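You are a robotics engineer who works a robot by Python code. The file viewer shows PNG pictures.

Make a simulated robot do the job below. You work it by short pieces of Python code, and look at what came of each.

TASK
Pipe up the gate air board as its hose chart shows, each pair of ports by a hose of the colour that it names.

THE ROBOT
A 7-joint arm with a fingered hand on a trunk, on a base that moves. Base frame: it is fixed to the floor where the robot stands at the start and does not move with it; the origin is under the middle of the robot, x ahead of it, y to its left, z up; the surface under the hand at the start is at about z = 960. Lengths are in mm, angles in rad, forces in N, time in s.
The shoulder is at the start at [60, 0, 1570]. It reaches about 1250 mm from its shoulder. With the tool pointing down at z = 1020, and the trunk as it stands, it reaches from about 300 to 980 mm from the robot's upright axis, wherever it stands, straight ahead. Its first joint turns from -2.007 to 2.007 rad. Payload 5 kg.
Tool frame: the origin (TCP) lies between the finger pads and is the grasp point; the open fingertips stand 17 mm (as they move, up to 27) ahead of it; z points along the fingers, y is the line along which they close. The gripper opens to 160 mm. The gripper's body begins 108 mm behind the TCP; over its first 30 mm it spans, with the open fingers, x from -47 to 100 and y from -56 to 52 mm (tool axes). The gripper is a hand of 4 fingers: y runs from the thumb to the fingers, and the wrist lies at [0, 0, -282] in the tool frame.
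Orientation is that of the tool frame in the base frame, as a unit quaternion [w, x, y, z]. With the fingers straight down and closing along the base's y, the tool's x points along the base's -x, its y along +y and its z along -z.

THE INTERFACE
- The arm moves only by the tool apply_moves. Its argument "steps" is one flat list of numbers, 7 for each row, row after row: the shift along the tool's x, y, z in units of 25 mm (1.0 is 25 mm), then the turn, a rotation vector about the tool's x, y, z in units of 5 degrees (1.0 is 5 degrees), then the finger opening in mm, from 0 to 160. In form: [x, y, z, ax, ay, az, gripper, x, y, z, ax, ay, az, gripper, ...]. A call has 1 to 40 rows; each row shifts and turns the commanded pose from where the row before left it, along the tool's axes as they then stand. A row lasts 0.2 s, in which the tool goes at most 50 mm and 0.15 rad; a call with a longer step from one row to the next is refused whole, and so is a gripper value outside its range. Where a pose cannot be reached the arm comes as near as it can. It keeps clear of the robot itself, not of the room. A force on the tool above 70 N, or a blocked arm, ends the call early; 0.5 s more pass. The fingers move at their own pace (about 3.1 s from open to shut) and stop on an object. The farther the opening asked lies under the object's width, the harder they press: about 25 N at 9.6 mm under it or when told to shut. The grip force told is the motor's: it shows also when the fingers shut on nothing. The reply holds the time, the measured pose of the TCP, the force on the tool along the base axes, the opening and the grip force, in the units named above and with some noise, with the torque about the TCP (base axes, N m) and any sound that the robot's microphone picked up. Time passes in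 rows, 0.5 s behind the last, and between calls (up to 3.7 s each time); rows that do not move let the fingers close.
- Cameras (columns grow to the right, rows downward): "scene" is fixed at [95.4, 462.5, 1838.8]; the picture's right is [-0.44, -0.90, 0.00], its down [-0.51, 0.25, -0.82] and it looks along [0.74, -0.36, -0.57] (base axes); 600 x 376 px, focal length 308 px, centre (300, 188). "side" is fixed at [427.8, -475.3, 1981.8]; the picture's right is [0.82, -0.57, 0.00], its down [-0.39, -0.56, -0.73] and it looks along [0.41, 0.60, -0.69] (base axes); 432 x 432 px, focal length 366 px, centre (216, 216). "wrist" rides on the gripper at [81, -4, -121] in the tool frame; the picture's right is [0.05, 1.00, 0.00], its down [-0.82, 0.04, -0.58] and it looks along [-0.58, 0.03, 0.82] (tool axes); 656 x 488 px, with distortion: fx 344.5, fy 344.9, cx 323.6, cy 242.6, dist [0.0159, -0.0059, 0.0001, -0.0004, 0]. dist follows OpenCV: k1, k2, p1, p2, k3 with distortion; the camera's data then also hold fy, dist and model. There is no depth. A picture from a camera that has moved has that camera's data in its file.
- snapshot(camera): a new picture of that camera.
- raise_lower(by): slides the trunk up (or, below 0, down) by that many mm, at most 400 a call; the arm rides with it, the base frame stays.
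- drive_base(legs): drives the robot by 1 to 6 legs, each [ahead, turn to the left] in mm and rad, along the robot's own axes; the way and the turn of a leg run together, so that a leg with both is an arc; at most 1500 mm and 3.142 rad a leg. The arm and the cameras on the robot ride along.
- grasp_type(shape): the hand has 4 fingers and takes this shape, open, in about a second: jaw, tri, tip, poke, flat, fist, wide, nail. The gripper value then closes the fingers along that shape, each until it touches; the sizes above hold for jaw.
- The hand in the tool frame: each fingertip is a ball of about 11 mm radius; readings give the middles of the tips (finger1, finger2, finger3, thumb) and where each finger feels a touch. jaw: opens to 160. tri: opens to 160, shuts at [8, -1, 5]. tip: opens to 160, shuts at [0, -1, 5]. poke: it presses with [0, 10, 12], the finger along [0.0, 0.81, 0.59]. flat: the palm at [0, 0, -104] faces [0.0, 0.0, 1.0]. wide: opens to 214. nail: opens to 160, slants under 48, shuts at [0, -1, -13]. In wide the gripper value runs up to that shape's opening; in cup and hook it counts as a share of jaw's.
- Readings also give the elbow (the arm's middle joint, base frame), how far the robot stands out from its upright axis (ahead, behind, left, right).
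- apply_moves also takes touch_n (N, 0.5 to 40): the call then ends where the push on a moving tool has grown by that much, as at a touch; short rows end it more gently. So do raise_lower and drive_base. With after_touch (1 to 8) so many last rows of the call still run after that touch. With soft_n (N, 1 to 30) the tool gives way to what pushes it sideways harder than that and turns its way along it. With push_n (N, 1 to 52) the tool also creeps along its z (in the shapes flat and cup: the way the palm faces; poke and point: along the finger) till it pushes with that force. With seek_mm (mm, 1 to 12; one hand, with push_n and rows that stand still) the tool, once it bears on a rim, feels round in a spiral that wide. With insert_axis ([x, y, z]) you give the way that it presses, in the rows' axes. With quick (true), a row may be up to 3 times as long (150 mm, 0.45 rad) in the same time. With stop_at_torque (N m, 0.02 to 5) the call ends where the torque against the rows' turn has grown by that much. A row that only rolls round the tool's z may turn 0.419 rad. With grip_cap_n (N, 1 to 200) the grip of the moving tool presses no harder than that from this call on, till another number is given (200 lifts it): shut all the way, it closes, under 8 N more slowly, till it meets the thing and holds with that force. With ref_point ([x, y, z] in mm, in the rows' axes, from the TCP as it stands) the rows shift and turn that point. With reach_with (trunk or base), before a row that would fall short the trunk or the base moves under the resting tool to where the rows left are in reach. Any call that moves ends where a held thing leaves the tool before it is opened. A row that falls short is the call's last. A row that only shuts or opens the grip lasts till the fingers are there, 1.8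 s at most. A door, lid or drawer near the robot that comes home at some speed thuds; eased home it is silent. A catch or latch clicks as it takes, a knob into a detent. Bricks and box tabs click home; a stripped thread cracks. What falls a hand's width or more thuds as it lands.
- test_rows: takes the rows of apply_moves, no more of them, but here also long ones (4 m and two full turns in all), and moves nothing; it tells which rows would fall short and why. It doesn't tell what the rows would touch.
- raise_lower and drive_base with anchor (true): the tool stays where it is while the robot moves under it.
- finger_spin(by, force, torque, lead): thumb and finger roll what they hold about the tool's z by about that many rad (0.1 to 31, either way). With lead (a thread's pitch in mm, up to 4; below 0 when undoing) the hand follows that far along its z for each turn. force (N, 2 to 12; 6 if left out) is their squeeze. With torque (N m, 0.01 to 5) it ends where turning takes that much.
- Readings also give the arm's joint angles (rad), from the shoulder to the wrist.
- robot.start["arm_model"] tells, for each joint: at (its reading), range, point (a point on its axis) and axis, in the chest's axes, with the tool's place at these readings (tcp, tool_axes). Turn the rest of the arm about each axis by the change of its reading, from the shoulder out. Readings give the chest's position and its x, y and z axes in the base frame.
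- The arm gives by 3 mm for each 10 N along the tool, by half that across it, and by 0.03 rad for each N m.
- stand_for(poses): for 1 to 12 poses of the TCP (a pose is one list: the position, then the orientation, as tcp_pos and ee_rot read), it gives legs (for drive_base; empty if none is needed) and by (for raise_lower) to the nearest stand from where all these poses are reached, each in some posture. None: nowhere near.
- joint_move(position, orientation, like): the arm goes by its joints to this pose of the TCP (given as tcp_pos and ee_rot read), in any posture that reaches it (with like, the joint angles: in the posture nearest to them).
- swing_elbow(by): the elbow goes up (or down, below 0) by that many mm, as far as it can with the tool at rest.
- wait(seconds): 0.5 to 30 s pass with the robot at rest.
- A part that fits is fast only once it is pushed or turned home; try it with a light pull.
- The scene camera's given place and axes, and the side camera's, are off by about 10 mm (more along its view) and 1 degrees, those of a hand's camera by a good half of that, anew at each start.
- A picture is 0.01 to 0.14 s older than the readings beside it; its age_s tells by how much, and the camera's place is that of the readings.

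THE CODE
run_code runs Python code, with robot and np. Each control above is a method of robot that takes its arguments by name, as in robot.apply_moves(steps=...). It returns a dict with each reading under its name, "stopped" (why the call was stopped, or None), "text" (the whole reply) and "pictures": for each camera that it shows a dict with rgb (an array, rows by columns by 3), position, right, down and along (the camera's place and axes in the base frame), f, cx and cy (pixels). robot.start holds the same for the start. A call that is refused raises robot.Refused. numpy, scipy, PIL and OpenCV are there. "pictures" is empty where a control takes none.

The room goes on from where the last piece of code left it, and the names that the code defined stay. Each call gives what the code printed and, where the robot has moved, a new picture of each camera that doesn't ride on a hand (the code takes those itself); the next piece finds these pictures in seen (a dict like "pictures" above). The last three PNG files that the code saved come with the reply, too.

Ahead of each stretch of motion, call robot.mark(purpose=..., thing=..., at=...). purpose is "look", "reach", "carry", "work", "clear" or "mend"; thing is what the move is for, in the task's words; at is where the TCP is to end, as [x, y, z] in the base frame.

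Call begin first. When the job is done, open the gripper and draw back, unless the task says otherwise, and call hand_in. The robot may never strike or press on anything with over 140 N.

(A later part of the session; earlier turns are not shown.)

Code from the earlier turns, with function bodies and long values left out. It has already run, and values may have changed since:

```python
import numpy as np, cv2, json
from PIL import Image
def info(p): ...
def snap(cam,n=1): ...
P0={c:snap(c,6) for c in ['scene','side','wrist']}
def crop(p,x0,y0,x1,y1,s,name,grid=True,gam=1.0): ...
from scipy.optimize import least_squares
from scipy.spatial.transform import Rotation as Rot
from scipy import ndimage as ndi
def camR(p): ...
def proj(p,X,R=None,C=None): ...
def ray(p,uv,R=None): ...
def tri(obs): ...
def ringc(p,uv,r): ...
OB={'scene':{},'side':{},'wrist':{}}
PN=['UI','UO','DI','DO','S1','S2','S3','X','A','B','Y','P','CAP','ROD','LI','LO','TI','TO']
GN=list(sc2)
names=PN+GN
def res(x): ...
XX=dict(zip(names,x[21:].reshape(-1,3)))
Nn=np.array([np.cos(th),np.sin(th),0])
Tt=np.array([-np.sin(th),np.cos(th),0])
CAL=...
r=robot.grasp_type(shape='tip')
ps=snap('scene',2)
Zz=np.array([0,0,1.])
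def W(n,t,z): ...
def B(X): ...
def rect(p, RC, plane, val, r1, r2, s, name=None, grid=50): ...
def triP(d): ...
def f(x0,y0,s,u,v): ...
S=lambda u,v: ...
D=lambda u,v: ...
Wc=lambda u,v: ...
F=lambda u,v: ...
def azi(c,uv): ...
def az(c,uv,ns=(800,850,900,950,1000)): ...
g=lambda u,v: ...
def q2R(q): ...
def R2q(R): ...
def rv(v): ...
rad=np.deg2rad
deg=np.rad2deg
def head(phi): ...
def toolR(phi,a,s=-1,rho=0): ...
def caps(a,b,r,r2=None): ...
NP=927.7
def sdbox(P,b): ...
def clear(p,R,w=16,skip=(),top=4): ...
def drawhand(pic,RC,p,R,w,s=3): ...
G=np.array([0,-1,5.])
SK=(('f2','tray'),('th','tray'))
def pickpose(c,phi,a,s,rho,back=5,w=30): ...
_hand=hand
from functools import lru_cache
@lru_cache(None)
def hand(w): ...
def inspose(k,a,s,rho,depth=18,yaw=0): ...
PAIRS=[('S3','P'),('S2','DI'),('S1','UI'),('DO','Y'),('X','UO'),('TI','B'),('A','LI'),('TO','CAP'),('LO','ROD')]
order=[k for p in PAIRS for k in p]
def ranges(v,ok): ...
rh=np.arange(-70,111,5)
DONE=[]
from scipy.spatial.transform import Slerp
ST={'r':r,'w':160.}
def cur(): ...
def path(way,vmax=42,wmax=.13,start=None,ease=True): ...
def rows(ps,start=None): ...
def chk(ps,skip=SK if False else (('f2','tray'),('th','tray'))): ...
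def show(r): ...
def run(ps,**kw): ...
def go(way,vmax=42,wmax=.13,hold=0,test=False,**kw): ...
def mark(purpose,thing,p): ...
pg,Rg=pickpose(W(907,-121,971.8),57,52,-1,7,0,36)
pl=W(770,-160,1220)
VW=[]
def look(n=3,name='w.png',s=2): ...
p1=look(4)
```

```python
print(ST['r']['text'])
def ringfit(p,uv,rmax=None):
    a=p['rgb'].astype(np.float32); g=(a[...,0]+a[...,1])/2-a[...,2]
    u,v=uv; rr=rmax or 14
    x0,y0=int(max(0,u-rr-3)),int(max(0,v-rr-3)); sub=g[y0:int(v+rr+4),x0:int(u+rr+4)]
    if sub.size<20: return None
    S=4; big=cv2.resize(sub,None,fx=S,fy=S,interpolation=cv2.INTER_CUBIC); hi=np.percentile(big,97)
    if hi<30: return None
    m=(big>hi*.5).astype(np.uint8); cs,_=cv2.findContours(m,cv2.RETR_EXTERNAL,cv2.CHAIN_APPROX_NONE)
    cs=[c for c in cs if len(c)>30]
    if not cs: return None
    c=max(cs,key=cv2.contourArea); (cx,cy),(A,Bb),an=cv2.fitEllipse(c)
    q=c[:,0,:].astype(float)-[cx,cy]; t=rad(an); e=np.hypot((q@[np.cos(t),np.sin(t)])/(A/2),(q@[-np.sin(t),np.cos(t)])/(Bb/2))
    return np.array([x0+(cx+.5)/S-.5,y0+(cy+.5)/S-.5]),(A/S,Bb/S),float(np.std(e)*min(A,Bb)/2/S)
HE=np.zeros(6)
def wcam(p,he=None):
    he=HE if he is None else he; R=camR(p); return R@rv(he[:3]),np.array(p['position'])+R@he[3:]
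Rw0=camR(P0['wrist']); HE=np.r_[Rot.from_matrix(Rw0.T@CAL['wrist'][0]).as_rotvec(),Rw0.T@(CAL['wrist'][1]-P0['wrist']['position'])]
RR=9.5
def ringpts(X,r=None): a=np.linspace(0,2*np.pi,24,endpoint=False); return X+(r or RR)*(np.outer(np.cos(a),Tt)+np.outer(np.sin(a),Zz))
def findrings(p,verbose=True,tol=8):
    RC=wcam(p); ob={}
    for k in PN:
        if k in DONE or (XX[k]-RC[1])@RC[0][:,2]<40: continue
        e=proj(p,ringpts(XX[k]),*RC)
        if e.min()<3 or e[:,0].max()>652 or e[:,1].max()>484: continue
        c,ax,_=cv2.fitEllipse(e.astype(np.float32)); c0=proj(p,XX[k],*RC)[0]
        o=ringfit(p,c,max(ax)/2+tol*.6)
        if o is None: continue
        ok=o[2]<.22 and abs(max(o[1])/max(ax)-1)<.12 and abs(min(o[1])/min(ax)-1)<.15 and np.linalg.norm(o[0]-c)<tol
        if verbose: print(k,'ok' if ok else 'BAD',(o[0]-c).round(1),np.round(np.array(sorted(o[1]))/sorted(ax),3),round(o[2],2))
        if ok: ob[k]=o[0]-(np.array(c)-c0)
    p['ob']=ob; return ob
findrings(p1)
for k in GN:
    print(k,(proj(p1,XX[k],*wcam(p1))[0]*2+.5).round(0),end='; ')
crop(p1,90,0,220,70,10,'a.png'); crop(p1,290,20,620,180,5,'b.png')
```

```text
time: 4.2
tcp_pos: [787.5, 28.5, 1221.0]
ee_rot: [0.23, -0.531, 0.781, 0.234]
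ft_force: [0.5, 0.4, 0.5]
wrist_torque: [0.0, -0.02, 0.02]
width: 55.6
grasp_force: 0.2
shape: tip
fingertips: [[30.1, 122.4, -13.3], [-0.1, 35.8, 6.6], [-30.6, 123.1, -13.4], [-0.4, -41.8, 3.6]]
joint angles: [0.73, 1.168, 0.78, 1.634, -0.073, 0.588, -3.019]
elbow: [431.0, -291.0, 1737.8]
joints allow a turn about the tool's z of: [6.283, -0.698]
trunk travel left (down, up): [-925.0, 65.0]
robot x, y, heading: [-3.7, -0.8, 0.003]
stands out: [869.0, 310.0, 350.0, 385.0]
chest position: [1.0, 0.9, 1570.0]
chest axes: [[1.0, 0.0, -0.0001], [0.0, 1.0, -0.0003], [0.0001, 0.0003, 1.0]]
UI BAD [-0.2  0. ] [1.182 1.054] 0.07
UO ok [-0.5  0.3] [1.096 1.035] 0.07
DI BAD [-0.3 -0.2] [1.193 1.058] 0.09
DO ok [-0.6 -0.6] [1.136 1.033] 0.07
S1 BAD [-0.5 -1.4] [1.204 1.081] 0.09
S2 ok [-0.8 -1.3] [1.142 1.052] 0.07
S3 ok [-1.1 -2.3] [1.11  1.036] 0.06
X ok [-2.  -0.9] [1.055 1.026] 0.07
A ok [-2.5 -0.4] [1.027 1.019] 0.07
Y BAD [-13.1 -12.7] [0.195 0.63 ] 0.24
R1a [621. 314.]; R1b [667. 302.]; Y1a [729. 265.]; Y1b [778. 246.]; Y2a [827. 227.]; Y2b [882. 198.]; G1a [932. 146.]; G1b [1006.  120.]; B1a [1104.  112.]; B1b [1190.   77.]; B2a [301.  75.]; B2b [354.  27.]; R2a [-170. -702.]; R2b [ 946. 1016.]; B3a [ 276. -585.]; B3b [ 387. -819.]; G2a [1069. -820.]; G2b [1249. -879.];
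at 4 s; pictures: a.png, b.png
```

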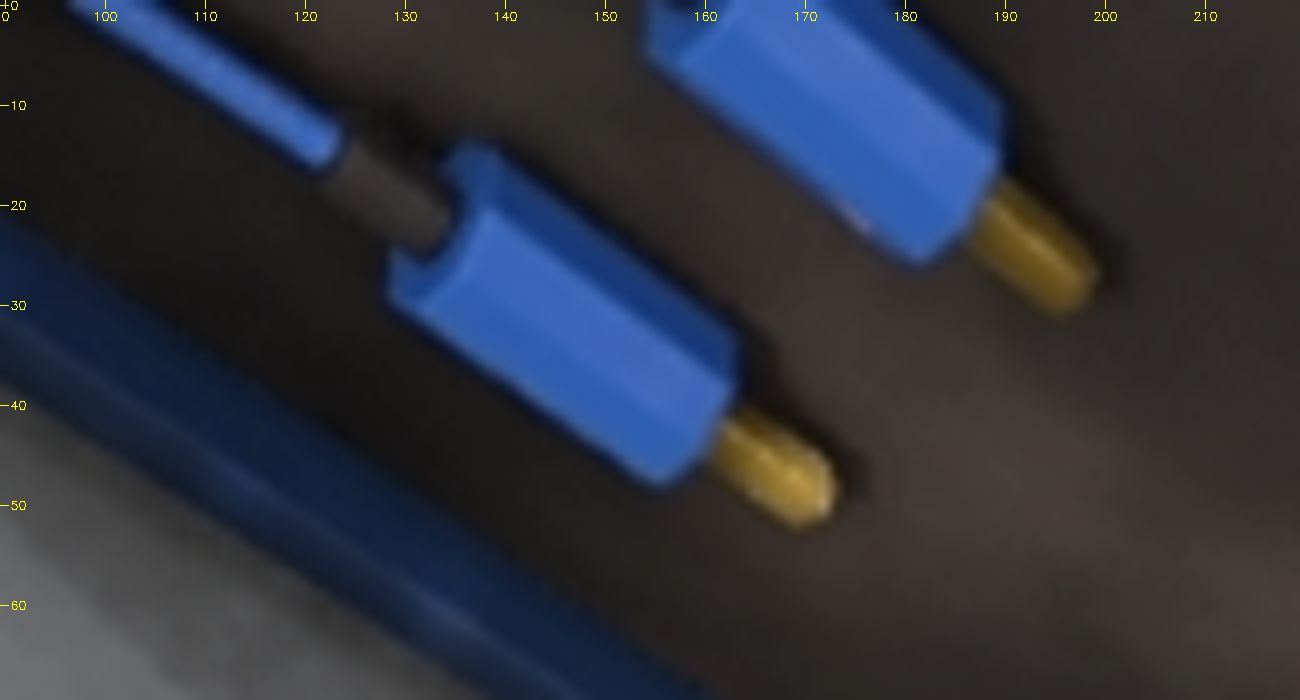

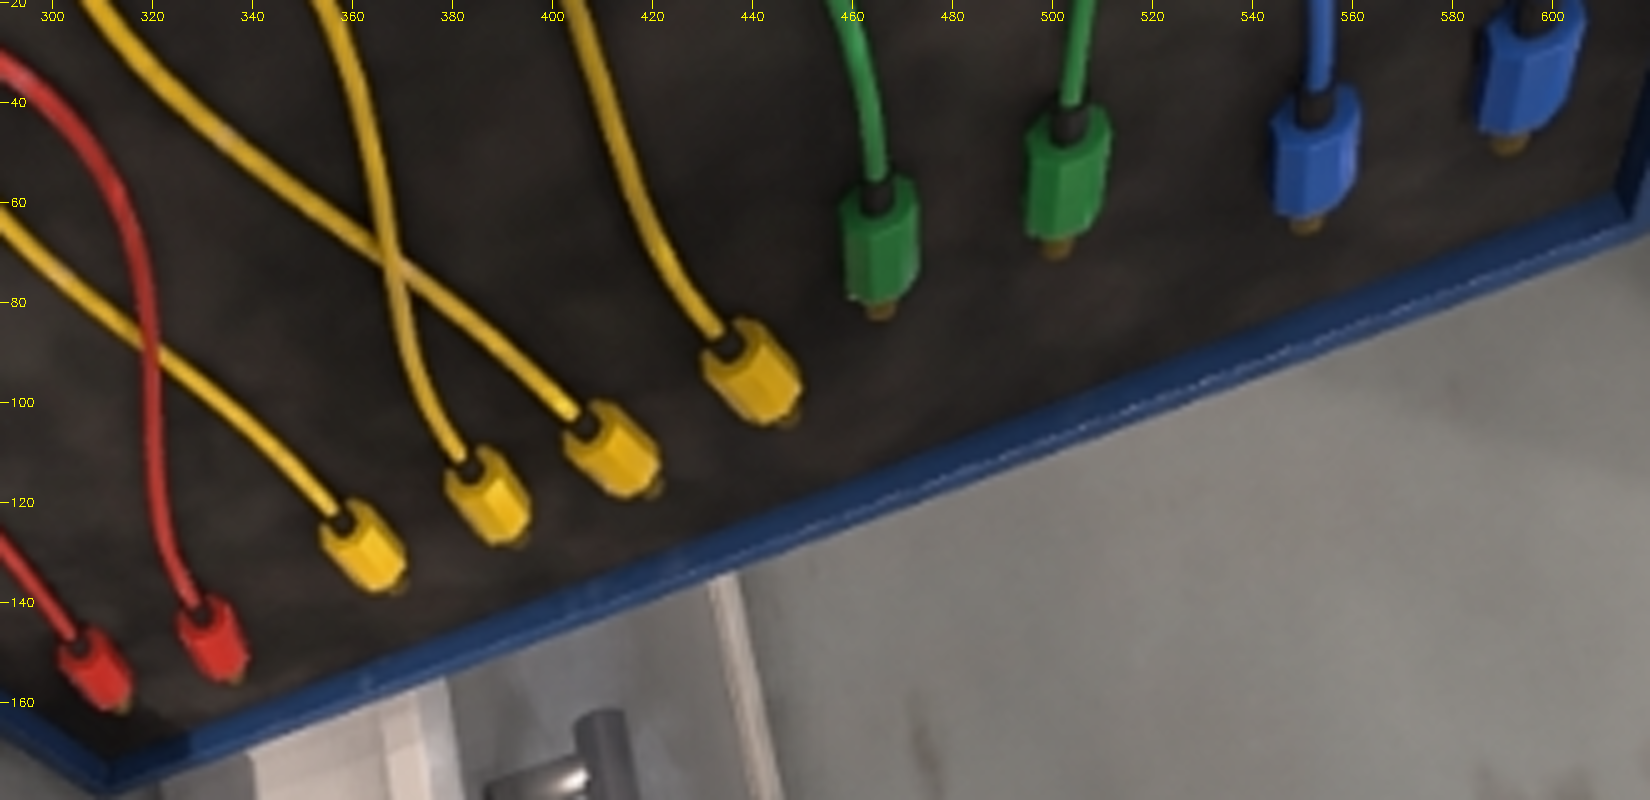

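```python
def cscore(a,col):
    a=a.astype(np.float32); R_,G_,B_=a[...,0],a[...,1],a[...,2]
    return {'R':R_-np.maximum(G_,B_),'G':G_-np.maximum(R_,B_),'B':B_-np.maximum(R_,G_)*.5-R_*.5,'Y':np.minimum(R_,G_)-B_}[col]
def blobc(p,uv,col,rpx):
    u,v=uv; rr=rpx*2.6; x0,y0=int(max(0,u-rr)),int(max(0,v-rr)); sub=cscore(p['rgb'][y0:int(v+rr),x0:int(u+rr)],col)
    S=4; big=cv2.resize(sub,None,fx=S,fy=S,interpolation=cv2.INTER_CUBIC); m=(big>np.percentile(big,92)*.42).astype(np.uint8)
    k=int(rpx*S*.9)|1; m=cv2.morphologyEx(m,cv2.MORPH_OPEN,cv2.getStructuringElement(cv2.MORPH_ELLIPSE,(k,k)))
    cs,_=cv2.findContours(m,cv2.RETR_EXTERNAL,cv2.CHAIN_APPROX_NONE); best=None
    for c in cs:
        M=cv2.moments(cv2.convexHull(c)); q=np.array([x0+(M['m10']/M['m00']+.5)/S-.5,y0+(M['m01']/M['m00']+.5)/S-.5])
        if best is None or np.linalg.norm(q-uv)<np.linalg.norm(best-uv): best=q
    return best
def findrings(p,verbose=True,tol=8):
    RC=wcam(p); ob={}; txt=''
    for k in PN:
        if k in DONE or (XX[k]-RC[1])@RC[0][:,2]<40: continue
        e=proj(p,ringpts(XX[k]),*RC)
        if e.min()<3 or e[:,0].max()>652 or e[:,1].max()>484: continue
        c,ax,_=cv2.fitEllipse(e.astype(np.float32)); c0=proj(p,XX[k],*RC)[0]
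        o=ringfit(p,c,max(ax)/2+tol*.6)
        if o is None: continue
        dd=np.array(sorted(o[1]))-sorted(ax)
        ok=o[2]<.2 and np.all(np.abs(dd-.8)<1.5) and np.linalg.norm(o[0]-c)<tol
        txt+=f"{k}{'' if ok else '(bad)'} {(o[0]-c).round(1)} d{dd.round(1)}; "
        if ok: ob[k]=o[0]-(np.array(c)-c0)
    if verbose: print(txt)
    p['ob']=ob; return ob
findrings(p1)
for k,uv in dict(R1a=(619,308),R1b=(665,297),Y1a=(725,259),Y1b=(775,238),Y2a=(825,220),Y2b=(880,188),G1a=(932,137),G1b=(1007,109),B1a=(1106,101),B1b=(1192,66),B2a=(293,64)).items():
    q=blobc(p1,np.array(uv)/2-.25,k[0],8 if k[0]!='R' else 6); print(k,(q*2+.5-uv).round(1),end=' '); p1['ob'][k]=q
P0['wrist']['ob']=OB['wrist']; VB=[P0['wrist'],p1]
OB['scene']['ROD']=ringc(ps,(281+ (0),0) if False else proj(ps,XX['ROD'],*CAL['scene'])[0],4.5) if False else None
OB['scene'].pop('ROD')
def BA(verbose=True):
    global HE,Nn,Tt,NP,ZC
    nv=len(VB); n0=21+6*nv
    def res(x):
        r=[];X=x[n0:].reshape(-1,3)
        for i,c in enumerate(['scene','side']):
            dr=x[6*i:6*i+3];dt=x[6*i+3:6*i+6]
            idx=[j for j,k in enumerate(names) if k in OB[c]]
            r.append(((proj(P0[c],X[idx],rv(dr)@camR(P0[c]),np.array(P0[c]['position'])+dt)-np.array([OB[c][names[j]] for j in idx]))/.25).ravel())
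            r+=[dr/.012,dt/8]
        he=x[12:18]; r+=[he[:3]/.007,he[3:]/4]
        for i,p in enumerate(VB):
            e=x[21+6*i:27+6*i]; R,C=wcam(p,he+e); idx=[j for j,k in enumerate(names) if k in p['ob']]
            sg=np.array([.25 if j<18 else .7 for j in idx])[:,None]
            r.append(((proj(p,X[idx],R,C)-np.array([p['ob'][names[j]] for j in idx]))/sg).ravel()); r+=[e[:3]/.0012,e[3:]/.4]
        th,d,zt=x[18:21]
        r+=[(X[:18,0]*np.cos(th)+X[:18,1]*np.sin(th)-d)/.2,(X[18:,2]-zt)/.5]
        return np.concatenate(r)
    x0=np.r_[np.zeros(12),HE,np.arctan2(Nn[1],Nn[0]),NP,971,np.zeros(6*nv),np.array([XX[k] for k in names]).ravel()]
    s=least_squares(res,x0,x_scale='jac',loss='soft_l1',f_scale=2); x=s.x; HE=x[12:18]; th=x[18]; NP=x[19]; ZC=x[20]
    Nn=np.array([np.cos(th),np.sin(th),0]); Tt=np.array([-np.sin(th),np.cos(th),0])
    XX.update(dict(zip(names,x[n0:].reshape(-1,3))))
    for i,c in enumerate(['scene','side']): CAL[c]=(rv(x[6*i:6*i+3])@camR(P0[c]),np.array(P0[c]['position'])+x[6*i+3:6*i+6])
    sd=np.sqrt(np.diag(np.linalg.inv(s.jac.T@s.jac)))
    print('cost',round(s.cost,1),'of',len(s.fun),'HE',HE.round(4),'sd',sd[12:21].round(4),'plane',x[18:21].round(4))
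    if verbose: print(x[21:n0].reshape(-1,6).round(4)); print({k:B(XX[k]).round(1).tolist() for k in names})
np.set_printoptions(suppress=True,linewidth=170)
BA()
```

```text
UI [-0.2  0. ] d[1.2 0.9]; UO [-0.5  0.3] d[0.8 0.6]; DI [-0.3 -0.2] d[1.2 0.8]; DO [-0.6 -0.6] d[1.  0.5]; S1 [-0.5 -1.4] d[1.1 1. ]; S2 [-0.8 -1.3] d[0.9 0.7]; S3 [-1.1 -2.3] d[0.9 0.6]; X [-2.  -0.9] d[0.7 0.5]; A [-2.5 -0.4] d[0.5 0.4]; Y(bad) [-13.1 -12.7] d[-23.3 -11.5]; 
R1a [1.1 1.5] R1b [1.3 0.8] Y1a [3.2 2.7] Y1b [3.2 3.9] Y2a [2.8 2.7] Y2b [4.  4.3] G1a [0.3 3.6] G1b [-1.3  5. ] B1a [-0.5  4.6] B1b [-1.7  4.5] B2a [1.3 0.7] cost 27.6 of 310 HE [-0.0053  0.0015  0.0059  0.2197  0.1435  2.1874] sd [0.002  0.0028 0.0022 1.8706 2.8548 2.0549 0.0033 1.3069 3.528 ] plane [  0.2395 928.8552 971.623 ]
[[-0.0001 -0.0002  0.0002 -0.0478  0.0485 -0.0424]
 [-0.      0.0003 -0.0001  0.05   -0.0471  0.0637]]
{'UI': [928.9, 154.8, 1326.1], 'UO': [928.8, 98.6, 1326.1], 'DI': [928.8, 155.0, 1215.6], 'DO': [928.9, 98.7, 1215.8], 'S1': [928.8, 156.8, 1105.5], 'S2': [928.8, 101.8, 1105.4], 'S3': [928.9, 46.9, 1105.5], 'X': [928.8, -25.5, 1205.9], 'A': [928.9, -68.6, 1232.0], 'B': [928.9, -118.7, 1231.4], 'Y': [928.8, -162.0, 1205.5], 'P': [928.8, -93.4, 1177.4], 'CAP': [928.8, -103.9, 1347.2], 'ROD': [928.9, -304.6, 1346.7], 'LI': [928.9, -284.2, 1215.5], 'LO': [928.8, -344.0, 1215.4], 'TI': [928.9, -284.4, 1104.8], 'TO': [928.8, -344.1, 1104.6], 'R1a': [952.0, 149.6, 971.4], 'R1b': [913.6, 158.6, 971.4], 'Y1a': [853.9, 143.0, 971.7], 'Y1b': [815.7, 143.1, 971.8], 'Y2a': [780.2, 145.6, 971.6], 'Y2b': [741.0, 138.2, 971.7], 'G1a': [706.0, 109.7, 971.6], 'G1b': [667.0, 114.1, 971.7], 'B1a': [617.4, 143.8, 971.5], 'B1b': [577.8, 143.5, 971.6], 'B2a': [952.9, -128.5, 971.7], 'B2b': [913.2, -129.6, 971.7], 'R2a':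 [847.6, -331.4, 971.8], 'R2b': [811.7, -347.7, 971.7], 'B3a': [764.7, -308.9, 971.4], 'B3b': [731.7, -286.9, 971.4], 'G2a': [631.6, -174.4, 971.8], 'G2b': [592.1, -169.5, 971.6]}
at 4 s; pictures: none, as the robot has not moved
```

```python
pg,Rg=pickpose(W(908,-122.5,971.8),57,52,-1,7,0,38)
pp=pg+W(-12,-8,40)
ps_=go([(pg+W(-45,-25,90),Rg,40),(pp,Rg,40)],test=True)
run(ps_)
p2=look(4); findrings(p2)
```

```text
7 rows [(16.9, 'body', 'DROP', 6), (22.1, 'body', 'MAIN', 6), (26.7, 'th', 'DROP', 6), (37.4, 'body', 'LIFT', 4)]
every row is in reach
fingertips at the last pose, as now bent (base frame): [[772.0, 93.0, 1029.0], [865.0, 98.0, 1021.0], [792.0, 136.0, 1066.0], [938.0, 72.0, 1013.0]]
t 6.1 stop None ntz [ 892.6 -132.5 1020.5] F [0.7 0.4 1. ] M [-0.02, 0.02, 0.02] w 36.9 gf 0.1 q [0.555, 1.705, 0.986, 1.037, -0.541, 0.74, -2.859]
    fingertips: [[30.6, 120.1, -10.9], [0.3, 26.7, 5.6], [-30.1, 120.2, -10.9], [0.1, -31.3, 4.4]] | joints allow a turn about the tool's z of: [6.283, -0.175]
S1(bad) [-13.3   8.9] d[2.1 2.8]; S2 [0.1 2.7] d[0.2 1.3]; S3 [-0.2  2.5] d[0.8 0.4];
at 6 s; pictures: scene, side, w.png
```

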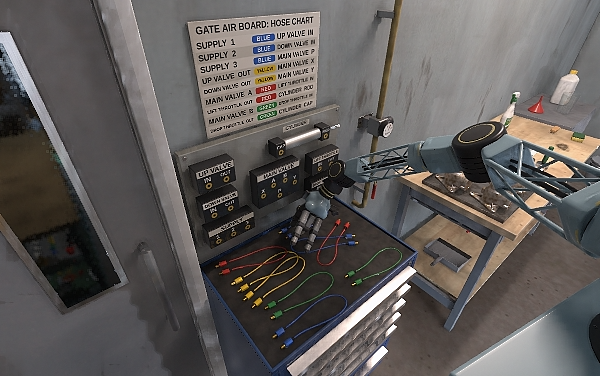

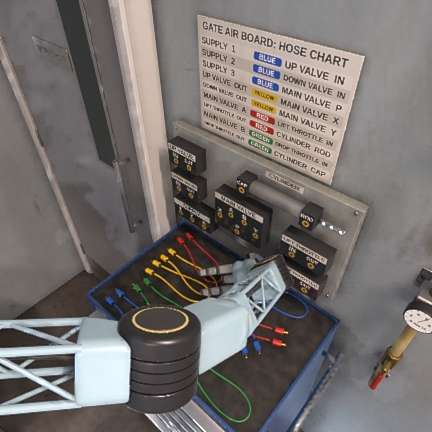

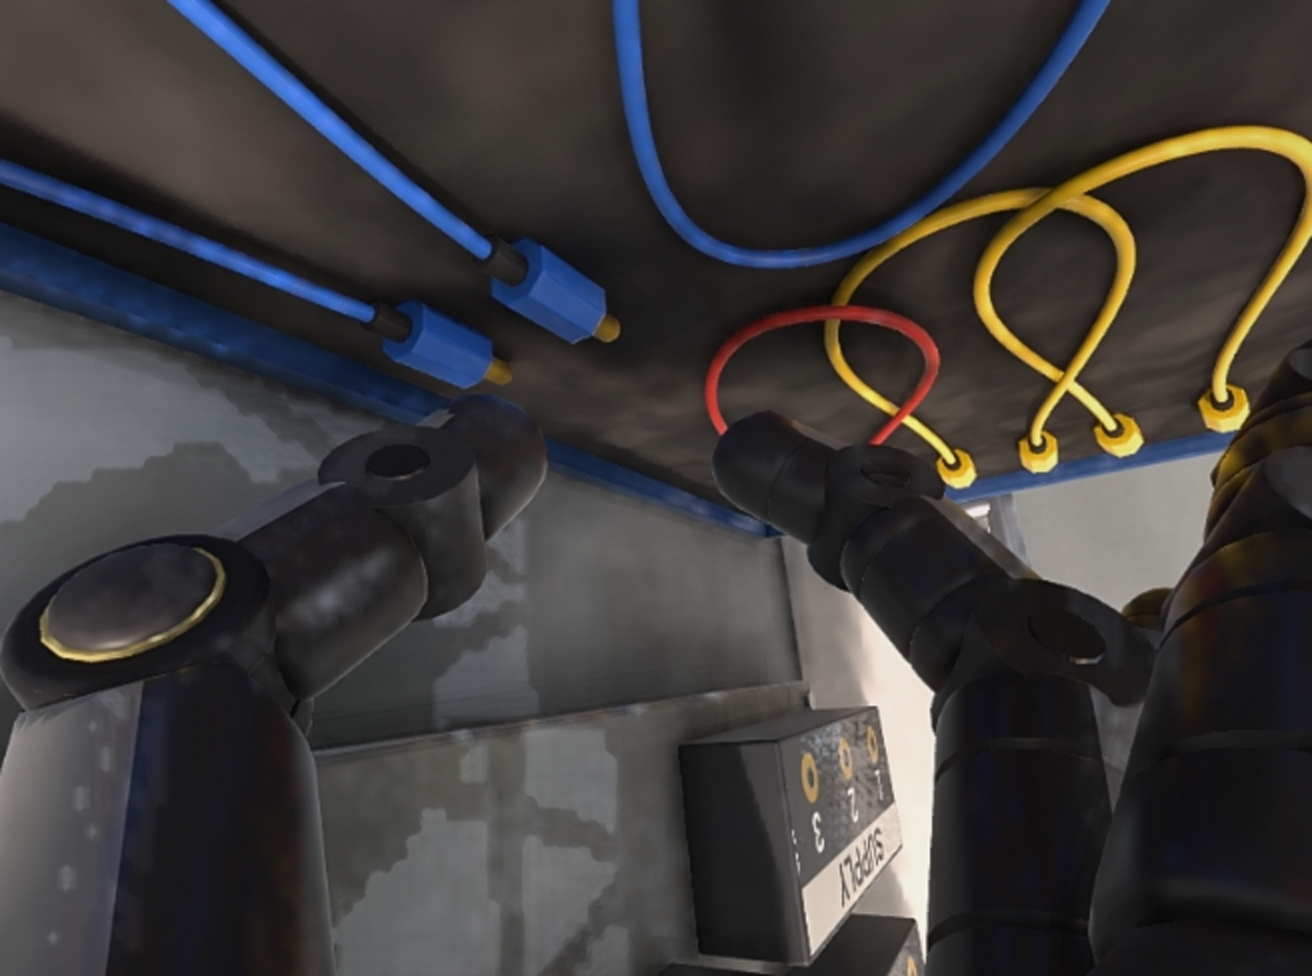

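```python
DIM=dict(AF=16.,L=24.,Lp=14.,rp=3.,Lc=8.,rc=3.6)
def plugframe(u,roll):
    u=u/np.linalg.norm(u); v=np.cross(Zz,u); v/=np.linalg.norm(v); w=np.cross(u,v)
    return np.c_[u,v*np.cos(roll)+w*np.sin(roll),w*np.cos(roll)-v*np.sin(roll)]
def udir(phi,pit): return head(phi)*np.cos(rad(pit))+Zz*np.sin(rad(pit))
def plugpts(c,F,D=None):
    D=D or DIM; a=np.pi/8+np.arange(8)*np.pi/4; rc=D['AF']/2/np.cos(np.pi/8); b=np.arange(20)*np.pi/10
    ring=lambda x,r,a:np.c_[np.full(len(a),x),r*np.cos(a),r*np.sin(a)]
    body=np.vstack([ring(-D['L']/2,rc,a),ring(D['L']/2,rc,a)]); e=D['L']/2+D['Lp']
    pin=np.vstack([ring(D['L']/2,D['rp'],b),ring(e-1.2,D['rp'],b),ring(e,D['rp']-1.2,b)])
    col=np.vstack([ring(-D['L']/2,D['rc'],b),ring(-D['L']/2-D['Lc'],D['rc'],b)])
    return [x@F.T+c for x in(body,pin,col)]
def hullidx(uv): return cv2.convexHull(uv.astype(np.float32),returnPoints=False)[:,0]
def inside(uv,poly,m=0): 
    poly=poly[hullidx(poly)].astype(np.float32); return np.array([cv2.pointPolygonTest(poly,(float(a),float(b)),True)>-m for a,b in uv])
def edgeobs(p,RC,c,F,col,rng,D=None,pin=True):
    body,pn,cl=plugpts(c,F,D); ub,up,uc=[proj(p,x,*RC) for x in(body,pn,cl)]; out=[]
    a=p['rgb'].astype(np.float32)
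    for part,uv,sc in ((0,ub,cscore(a,col)),(1,up,(a[...,0]*.6+a[...,1]*.4-a[...,2]))):
        if part==1 and not pin: continue
        h=hullidx(uv); cen=uv[h].mean(0)
        for i,j in zip(h,np.roll(h,-1)):
            d=uv[j]-uv[i]; L=np.linalg.norm(d)
            if L<.4: continue
            nrm=np.array([d[1],-d[0]])/L; nrm*=np.sign(nrm@(uv[i]-cen)); m=max(1,int(L/1.5))
            for k in (np.arange(m)+.5)/m:
                q=uv[i]+d*k
                if not(3<q[0]<p['rgb'].shape[1]-4 and 3<q[1]<p['rgb'].shape[0]-4): continue
                if part==0 and (inside([q],uc,2.5)[0] or (col=='Y' and inside([q],up,1.5)[0])): continue
                if part==1 and inside([q],ub,2)[0]: continue
                s=np.arange(-rng-2,rng+2.01,.25); v=ndi.map_coordinates(sc,[q[1]+s*nrm[1],q[0]+s*nrm[0]],order=1,mode='nearest')
                g=-ndi.gaussian_filter1d(v,2.5,order=1)*4; g[np.abs(s)>rng]=-99; ii=np.argmax(g)
                if g[ii]>(4 if part==0 else 4) and abs(s[ii])<rng-.2 and v[max(0,ii-6)]>15: out.append((part,i,j,k,nrm,q+nrm*s[ii]))
    return out
def fitplug(p,c,u,col,roll=0,mode='tray',RC=None,prior=None,free=(),rngs=(8,5,3,2,2),pin=True,name=None,S=8):
    RC=RC or wcam(p); ub=B(u); x=np.r_[c,deg(np.arctan2(ub[1],ub[0])),deg(np.arcsin(ub[2])),roll,[DIM[k] for k in free]]; x0=x.copy()
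    def un(x):
        D=dict(DIM); D.update(zip(free,x[6:])); return x[:3],plugframe(udir(x[3],x[4]),rad(x[5])),D
    for rg in rngs:
        c_,F,D=un(x); ob=edgeobs(p,RC,c_,F,col,rg,D,pin)
        if len(ob)<8: print('few edges'); break
        pa=np.array([o[0] for o in ob]);I=np.array([o[1] for o in ob]);J=np.array([o[2] for o in ob]);K=np.array([o[3] for o in ob])[:,None];Nm=np.array([o[4] for o in ob]);Q=np.array([o[5] for o in ob])
        def res(x):
            c_,F,D=un(x); b,pn,_=plugpts(c_,F,D); uv=proj(p,np.vstack([b,pn]),*RC); i=I+16*pa;j=J+16*pa
            r=((uv[i]*(1-K)+uv[j]*K-Q)*Nm).sum(1)/.5
            if mode=='tray': pr=np.r_[(x[2]-ZC)/.3,x[4]/.5,x[5]/4]
            elif mode=='free': pr=np.r_[(x[:3]-x0[:3])/8,(x[3:5]-x0[3:5])/15,(x[5]-x0[5])/10]
            else: pr=prior(x)
            return np.r_[r,pr]
        s=least_squares(res,x,loss='soft_l1',f_scale=1.); x=s.x
    c_,F,D=un(x); rr=s.fun[:len(ob)]*.5
    sd=np.sqrt(np.diag(np.linalg.pinv(s.jac.T@s.jac)))
    print('plug',B(c_).round(1),'phi,pitch,roll',x[3:6].round(1),x[6:].round(2),'n',len(ob),'med',np.median(np.abs(rr)).round(2),'sd',sd.round(1))
    im=drawplug(p,RC,c_,F,D,Q,S)
    if name: Image.fromarray(im).save(name)
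    return c_,F,im
def drawplug(p,RC,c,F,D=None,Q=(),S=8,half=50,gam=.75,extra=()):
    parts=[proj(p,x,*RC) for x in plugpts(c,F,D)]; m=proj(p,c,*RC)[0]
    x0=int(np.clip(m[0]-half,0,p['rgb'].shape[1]-2*half));y0=int(np.clip(m[1]-half,0,p['rgb'].shape[0]-2*half))
    im=crop(p,x0,y0,x0+2*half,y0+2*half,S,None,False,gam).copy(); T=lambda uv:np.round((uv-[x0,y0]+.5)*S*16).astype(np.int32)
    for uv in parts: cv2.polylines(im,[T(uv[hullidx(uv)])],True,(255,255,255),1,cv2.LINE_AA,4)
    for uv in (parts[0][:8],parts[0][8:]): cv2.polylines(im,[T(uv)],True,(255,200,255),1,cv2.LINE_AA,4)
    for uv in extra: cv2.polylines(im,[T(uv)],True,(0,255,255),1,cv2.LINE_AA,4)
    for q in Q: cv2.circle(im,tuple(int(v) for v in T(q)//16),1,(255,0,255),-1)
    return im
ims=[]
for pic,k in ((p2,'B2b'),(p2,'B2a'),(p1,'B2a')):
    c,F,im=fitplug(pic,XX[k],head(90),'B',free=('AF','L','Lp','rp'),S=6); ims.append(im)
Image.fromarray(np.hstack(ims)).save('a.png')
```

```text
plug [ 914.  -132.3  971.6] phi,pitch,roll [91.8 -0.2 -0.5] [15.51 23.42 14.43  3.03] n 107 med 0.02 sd [0.2 0.5 0.3 0.6 0.5 1.  0.1 0.2 0.3 0.1]
plug [ 953.  -130.8  971.6] phi,pitch,roll [91.9 -0.1 -0.3] [15.25 23.72 14.12  2.9 ] n 106 med 0.04 sd [0.3 0.5 0.3 0.8 0.5 1.6 0.1 0.2 0.4 0.1]
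plug [ 952.6 -129.6  971.6] phi,pitch,roll [91.9 -0.  -1. ] [15.55 23.86 13.84  2.89] n 77 med 0.04 sd [0.2 0.3 0.3 0.6 0.5 3.4 0.3 0.4 0.3 0.1]
at 6 s; pictures: a.png
```

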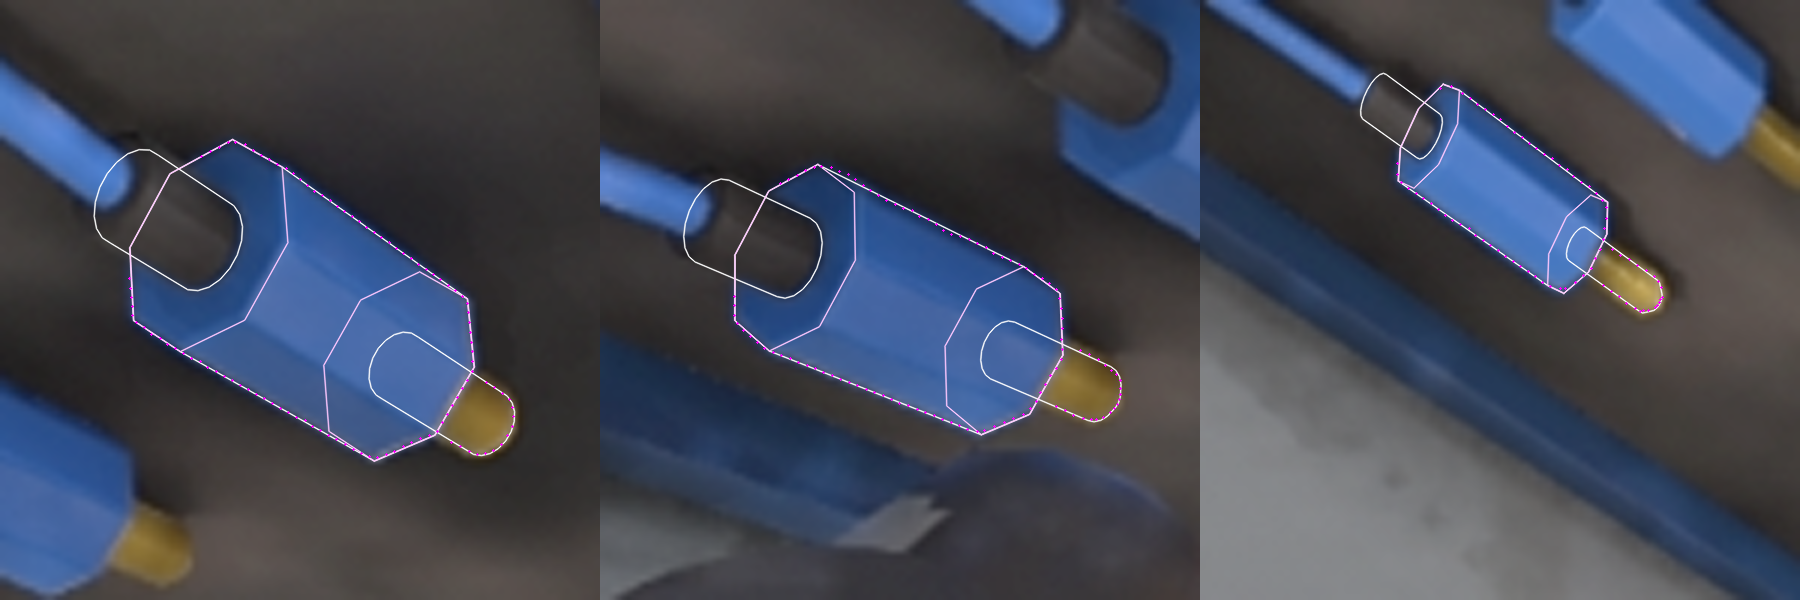

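```python
DIM.update(AF=15.7,L=24,Lp=14.4,rp=3.0,rc=3.8)
PHI=dict(R1a=80,R1b=78,Y1a=91,Y1b=90,Y2a=99,Y2b=99,G1a=84,G1b=82,B1a=90,B1b=90,B2a=92,B2b=92,R2a=-67,R2b=-67,B3a=-125,B3b=-122,G2a=82,G2b=82)
def addplugs(pic,ks,rngs=(5,3,2,2)):
    ims=[]
    for k in ks:
        c,F,im=fitplug(pic,XX[k],head(PHI[k]),k[0],S=3,rngs=rngs,pin=k[0]!='Y'); pic['ob'][k]=proj(pic,c,*wcam(pic))[0]; ims.append(im)
    return np.hstack(ims)
a=addplugs(p2,['B2a','B2b','Y1a','Y1b','Y2a','Y2b']); b=addplugs(p1,['B2a','R1a','R1b','Y1a','Y1b','Y2a']); c=addplugs(p1,['Y2b','G1a','G1b','B1a','B1b','B2a'])
Image.fromarray(np.vstack([a,b,c])).save('a.png')
VB.append(p2); BA()
```

```text
plug [ 954.9 -129.   970.2] phi,pitch,roll [91.4 -0.3 -2.7] [] n 106 med 0.07 sd [0.4 0.7 0.4 0.5 0.3 1.2]
plug [ 915.3 -130.6  970.3] phi,pitch,roll [91.9 -0.1 -0.3] [] n 108 med 0.01 sd [0.2 0.4 0.3 0.3 0.3 1. ]
plug [855.  135.4 971.5] phi,pitch,roll [89.7 -0.1 -1. ] [] n 32 med 0.2 sd [0.3 1.5 0.3 0.7 0.5 2.6]
plug [816.8 137.9 971.6] phi,pitch,roll [89.6 -0.   6. ] [] n 36 med 0.22 sd [0.4 1.3 0.3 0.7 0.4 2.7]
plug [782.5 138.9 971.5] phi,pitch,roll [100.6  -0.1  -1.3] [] n 39 med 0.19 sd [0.5 1.4 0.3 0.5 0.4 2.2]
plug [743.5 132.  971.3] phi,pitch,roll [100.5  -0.4   1.8] [] n 45 med 0.23 sd [0.9 1.8 0.5 0.5 0.5 1.8]
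plug [ 952.6 -129.8  971.6] phi,pitch,roll [90.8 -1.2  0.1] [] n 80 med 0.0 sd [0.2 0.3 0.3 0.7 0.8 1.4]
plug [949.7 141.9 971.6] phi,pitch,roll [78.1 -0.1  4.3] [] n 22 med 0.29 sd [0.3 1.  0.3 2.1 0.5 5.3]
plug [911.5 151.4 971.6] phi,pitch,roll [75.9  0.   0.5] [] n 20 med 0.23 sd [0.3 0.9 0.3 1.8 0.5 3.7]
plug [853.7 136.5 971.6] phi,pitch,roll [90.4 -0.   9. ] [] n 20 med 0.23 sd [0.3 1.1 0.3 1.5 0.5 5.3]
plug [815.3 137.4 971.6] phi,pitch,roll [89.5 -0.  -0.2] [] n 20 med 0.25 sd [0.3 1.  0.3 1.5 0.5 3.7]
plug [781.  140.  971.6] phi,pitch,roll [101.9  -0.1  10.1] [] n 23 med 0.24 sd [0.3 0.8 0.3 1.4 0.5 4.4]
plug [741.8 132.1 971.6] phi,pitch,roll [101.5  -0.1  -1.4] [] n 23 med 0.25 sd [0.3 0.7 0.3 1.3 0.5 3.8]
plug [706.  104.7 971.6] phi,pitch,roll [82.6  0.1  1.1] [] n 44 med 0.04 sd [0.2 0.5 0.3 0.6 0.5 2.4]
plug [667.1 109.2 971.6] phi,pitch,roll [83.   0.1  4. ] [] n 48 med 0.04 sd [0.2 0.5 0.3 0.5 0.5 3. ]
plug [618.3 138.4 971.6] phi,pitch,roll [90.7  0.4 11.3] [] n 45 med 0.26 sd [0.2 0.5 0.3 0.7 0.6 2.6]
plug [578.7 138.8 971.6] phi,pitch,roll [ 89.7   0.1 -20.1] [] n 51 med 0.25 sd [0.3 0.5 0.3 0.6 0.5 2. ]
plug [ 952.6 -129.8  971.6] phi,pitch,roll [90.8 -1.2  0.1] [] n 80 med 0.0 sd [0.2 0.3 0.3 0.7 0.8 1.4]
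cost 35.2 of 332 HE [-0.0075  0.      0.0078 -0.3523  0.0878  2.793 ] sd [0.0017 0.0024 0.0021 1.7538 2.791  1.9631 0.0032 1.2481 3.0982] plane [  0.2381 929.5368 970.9857]
[[-0.     -0.0002  0.0006 -0.0278  0.0078 -0.0178]
 [-0.0009 -0.0002  0.0002 -0.1889  0.0595 -0.1486]
 [ 0.0007  0.0004 -0.0006  0.2155 -0.0665  0.1959]]
{'UI': [929.6, 153.4, 1327.1], 'UO': [929.5, 97.4, 1326.9], 'DI': [929.6, 153.8, 1217.1], 'DO': [929.5, 97.8, 1217.0], 'S1': [929.5, 155.8, 1107.5], 'S2': [929.4, 100.7, 1107.6], 'S3': [929.6, 46.2, 1107.2], 'X': [929.5, -26.0, 1206.9], 'A': [929.5, -68.8, 1232.7], 'B': [929.5, -119.2, 1232.1], 'Y': [929.5, -162.4, 1206.3], 'P': [929.5, -93.9, 1178.3], 'CAP': [929.5, -104.3, 1347.7], 'ROD': [929.5, -304.8, 1347.0], 'LI': [929.5, -284.5, 1216.1], 'LO': [929.5, -344.3, 1215.9], 'TI': [929.6, -284.7, 1105.6], 'TO': [929.6, -344.4, 1105.3], 'R1a': [954.8, 149.0, 970.7], 'R1b': [916.0, 158.1, 970.8], 'Y1a': [856.5, 142.3, 970.9], 'Y1b': [818.0, 142.4, 971.1], 'Y2a': [783.0, 145.0, 970.9], 'Y2b': [743.7, 137.6, 970.9], 'G1a': [707.8, 109.1, 971.0], 'G1b': [668.6, 113.6, 971.1], 'B1a': [619.2, 143.3, 970.9], 'B1b': [579.5, 143.0, 971.1], 'B2a': [954.8, -128.3, 971.1], 'B2b': [915.3, -130.1, 971.1], 'R2a': [849.4, -331.8, 971.2], 'R2b': [813.4, -348.0, 971.1], 'B3a': [766.4, -309.2, 970.8], 'B3b': [733.3, -287.2, 970.8], 'G2a': [633.2, -174.5, 971.2], 'G2b': [593.7, -169.6, 971.0]}
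at 6 s; pictures: a.png
```

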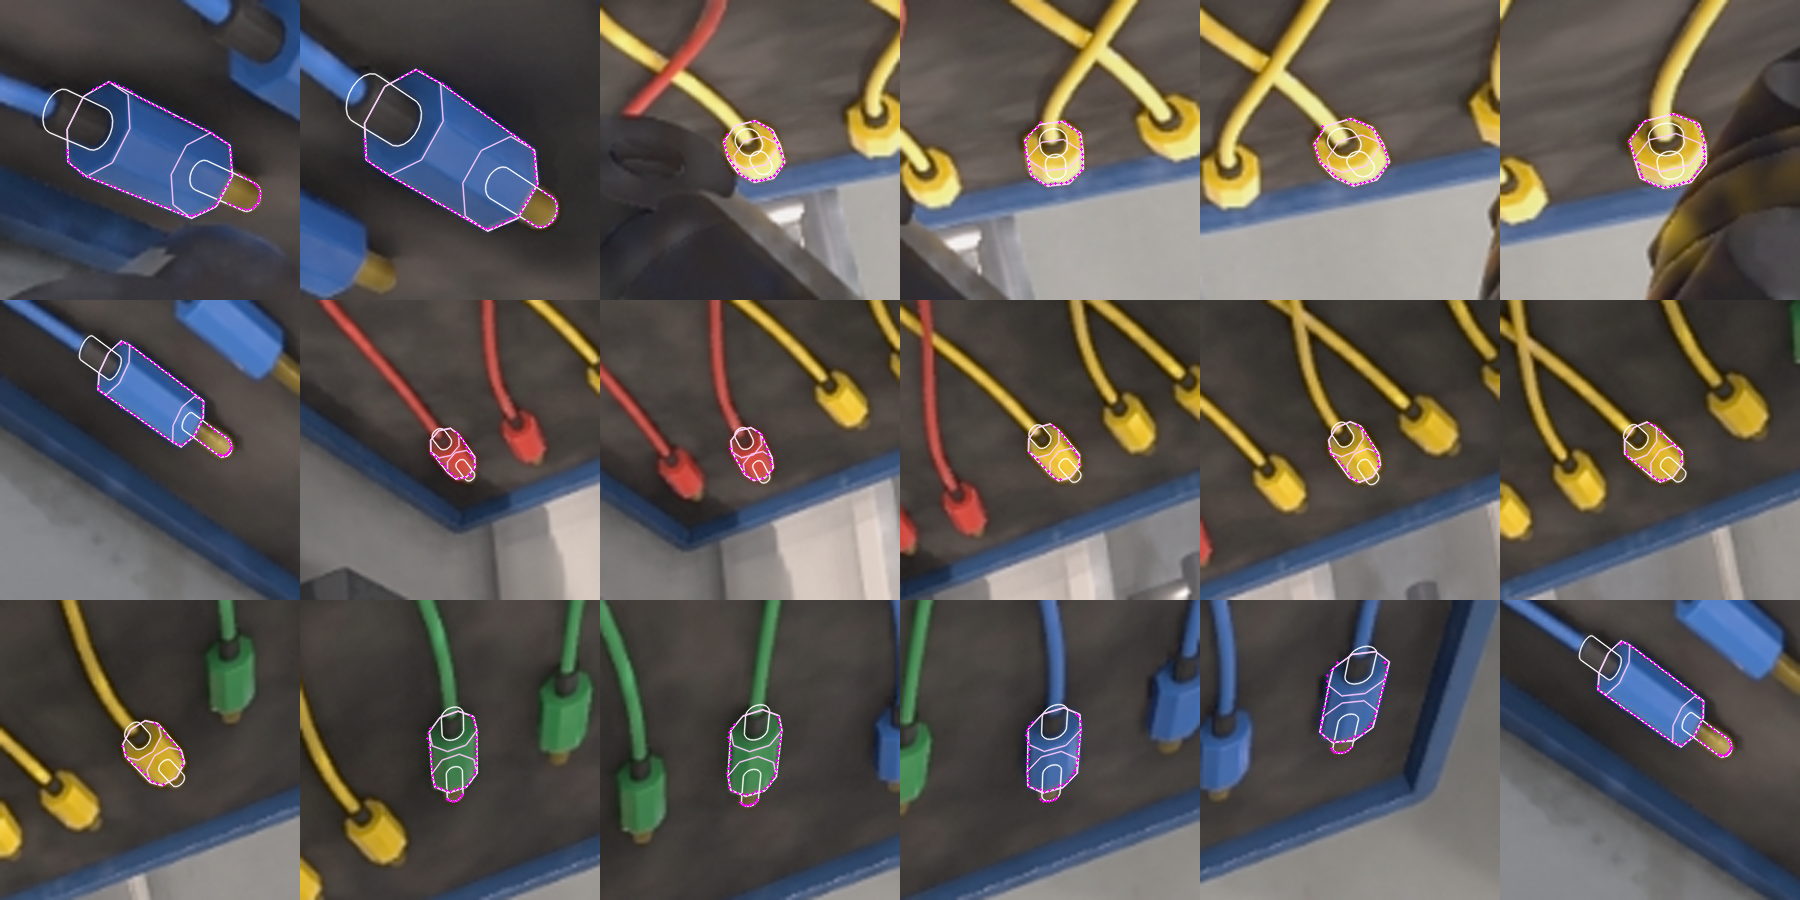

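```python
ZT=ZC-7.85
def tips(): p,R=cur(); return np.array(ST['r']['fingertips'])@R.T+p
th_=np.array(ST['r']['fingertips'][3])
Rg=toolR(57,52,-1,7); pg=W(934,-138,ZT+11)-Rg@th_
print(B(pg),clear(pg,Rg,38,SK,3))
go([(pg+Zz*16,Rg,40),(pg+Zz*6,Rg,40)],vmax=14)
go([(pg-Zz*4,Rg,40)],vmax=2.5,touch_n=2.5)
print(B(tips()).round(1))
p3=look(3)
```

```text
[ 906.87349117 -123.51988511  981.4527151 ] [(10.3, 'f1', 'tray'), (12.4, 'body', 'DROP'), (30.8, 'wrist', 'DROP')]
t 7.4 stop None ntz [ 907.3 -123.6  987.9] F [-0.4 -0.  -0.9] M [0.0, -0.01, -0.03] w 40.7 gf 0.1 q [0.499, 1.77, 0.998, 0.92, -0.534, 0.764, -2.899]
    fingertips: [[30.1, 125.9, -14.3], [0.0, 29.6, 5.6], [-30.4, 125.9, -14.9], [0.2, -32.2, 3.6]] | joints allow a turn about the tool's z of: [6.283, -0.175]
t 8.8 stop stopped in row 5: the force on the tool changed by as much as was asked; the commanded pose now lies on the row's line, as far along as the tool got ntz [ 906.4 -123.9  982.8] F [ 1.  -0.4  0.6] M [0.02, -0.02, 0.02] w 40.7 gf 0.1 q [0.494, 1.772, 0.993, 0.913, -0.538, 0.763, -2.896]
    fingertips: [[30.1, 125.9, -14.3], [0.0, 29.6, 5.6], [-30.4, 125.9, -14.9], [0.2, -32.2, 3.6]] | touch: [-, -, -, [7.6, -36.4, 18.5]] | joints allow a turn about the tool's z of: [6.283, -0.175] | stopped in row 5: the force on the tool changed by as much as was asked; the commanded pose now lies on the row's line, as far along as the tool got
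[[ 783.   -82.9  991. ]
 [ 883.1 -104.7  982. ]
 [ 812.6  -45.5 1028.3]
 [ 934.  -139.3  975.9]]
at 9 s; pictures: scene, side, w.png
```

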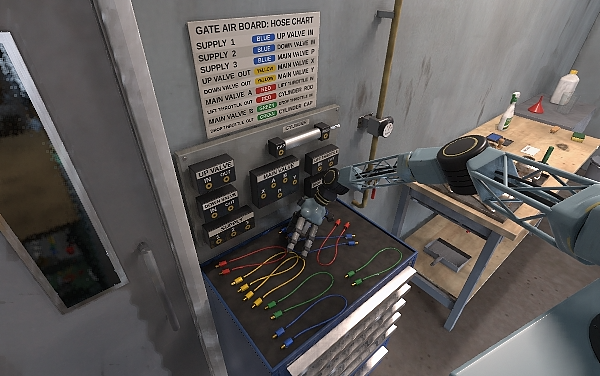

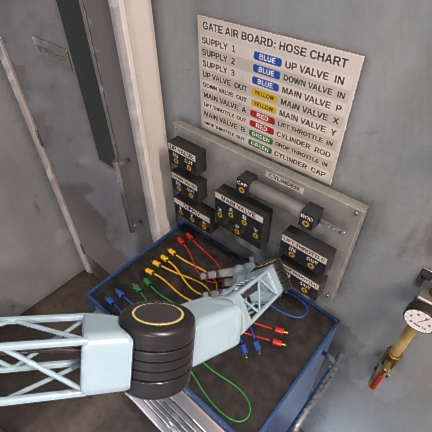

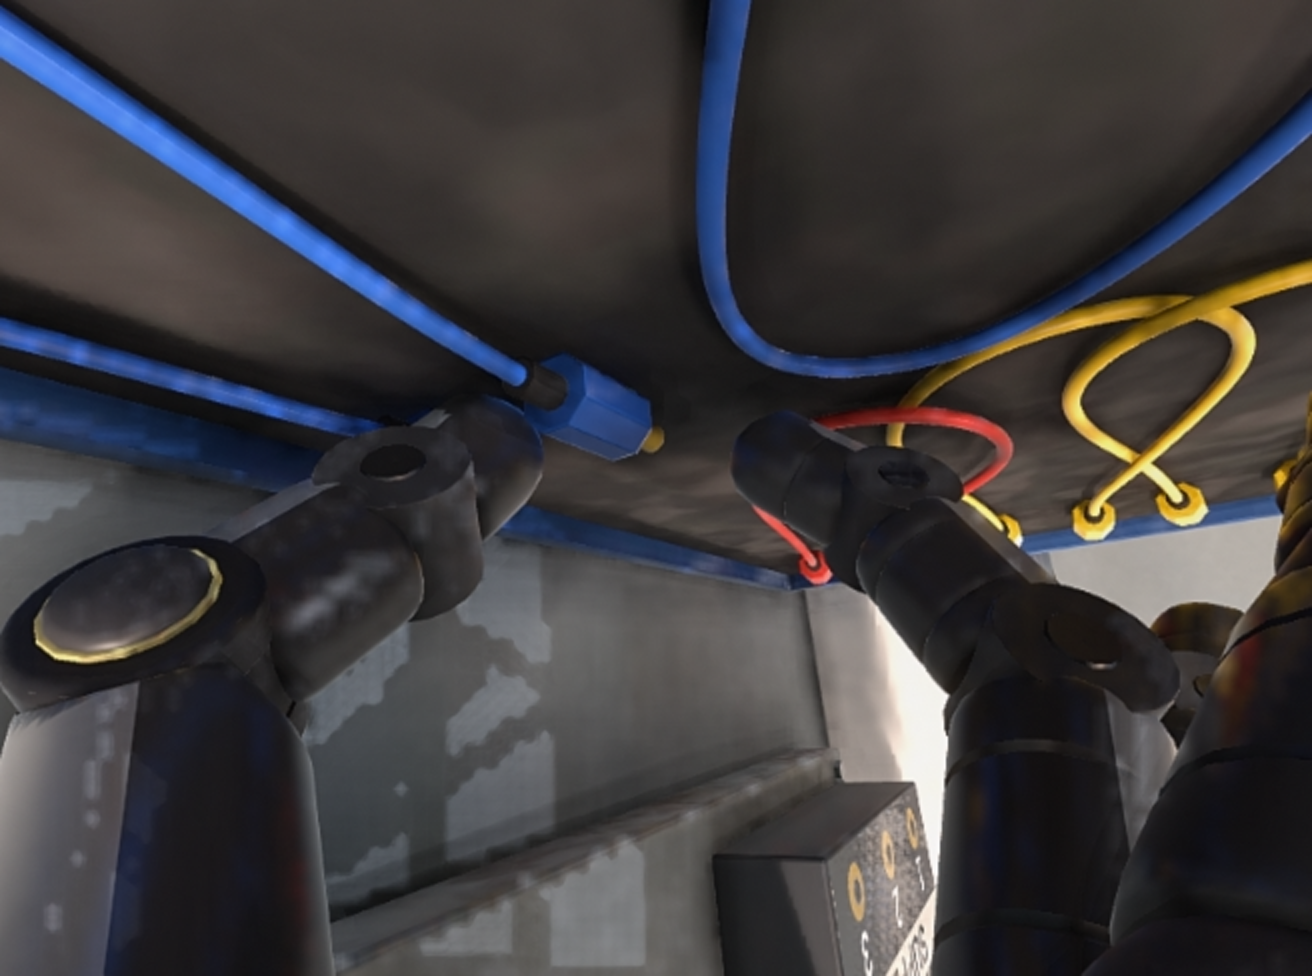

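```python
def edgeobs(p,RC,c,F,col,rng,D=None,pin=True):
    body,pn,cl=plugpts(c,F,D); ub,up,uc=[proj(p,x,*RC) for x in(body,pn,cl)]; out=[]
    a=p['rgb'].astype(np.float32); s=np.arange(-rng-2,rng+2.01,.25)
    for part,uv,sc in ((0,ub,cscore(a,col)),(1,up,(a[...,0]*.6+a[...,1]*.4-a[...,2]))):
        if part==1 and not pin: continue
        h=hullidx(uv); cen=uv[h].mean(0)
        for i,j in zip(h,np.roll(h,-1)):
            d=uv[j]-uv[i]; L=np.linalg.norm(d)
            if L<.4: continue
            nrm=np.array([d[1],-d[0]])/L; nrm*=np.sign(nrm@(uv[i]-cen)); m=max(1,int(L/1.5))
            for k in (np.arange(m)+.5)/m:
                q=uv[i]+d*k
                if not(3<q[0]<p['rgb'].shape[1]-4 and 3<q[1]<p['rgb'].shape[0]-4): continue
                if part==0 and (inside([q],uc,2.5)[0] or inside([q],up,1.5)[0] and col=='Y'): continue
                if part==1 and inside([q],ub,2)[0]: continue
                v=ndi.map_coordinates(sc,[q[1]+s*nrm[1],q[0]+s*nrm[0]],order=1,mode='nearest')
                g0=-ndi.gaussian_filter1d(v,3,order=1)*4; g=g0.copy(); g[np.abs(s)>rng]=-99; ii=np.argmax(g)
                if g[ii]>4 and abs(s[ii])<rng-.2 and v[max(0,ii-6)]>15:
                    den=g0[ii-1]-2*g0[ii]+g0[ii+1]; off=.5*(g0[ii-1]-g0[ii+1])/den if den<0 else 0
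                    out.append((part,i,j,k,nrm,q+nrm*(s[ii]+.25*off)))
    return out
c,F,im=fitplug(p3,XX['B2b'],head(92),'B',mode='free',S=6)
def ball(p,X,r,RC=None):
    RC=RC or wcam(p); d=X-RC[1]; d/=np.linalg.norm(d); a=np.cross(d,Zz);a/=np.linalg.norm(a);b=np.cross(d,a); t=np.linspace(0,2*np.pi,40)
    return proj(p,X+r*(np.outer(np.cos(t),a)+np.outer(np.sin(t),b)),*RC)
T=tips(); p,R=cur()
im=drawplug(p3,wcam(p3),c,F,S=6,half=130,gam=.55,extra=[ball(p3,T[1],11),ball(p3,T[3],11),ball(p3,T[3],13)])
Image.fromarray(im).save('a.png'); print('touch',B(p+R@np.array([7.6,-36.4,18.5])))
```

```text
plug [ 916.9 -127.8  969.5] phi,pitch,roll [92.1  0.4 -0.5] [] n 110 med 0.1 sd [0.2 0.5 0.2 0.4 0.3 0.9]
touch [ 937.60996473 -137.75271839  959.23605476]
at 9 s; pictures: a.png
```

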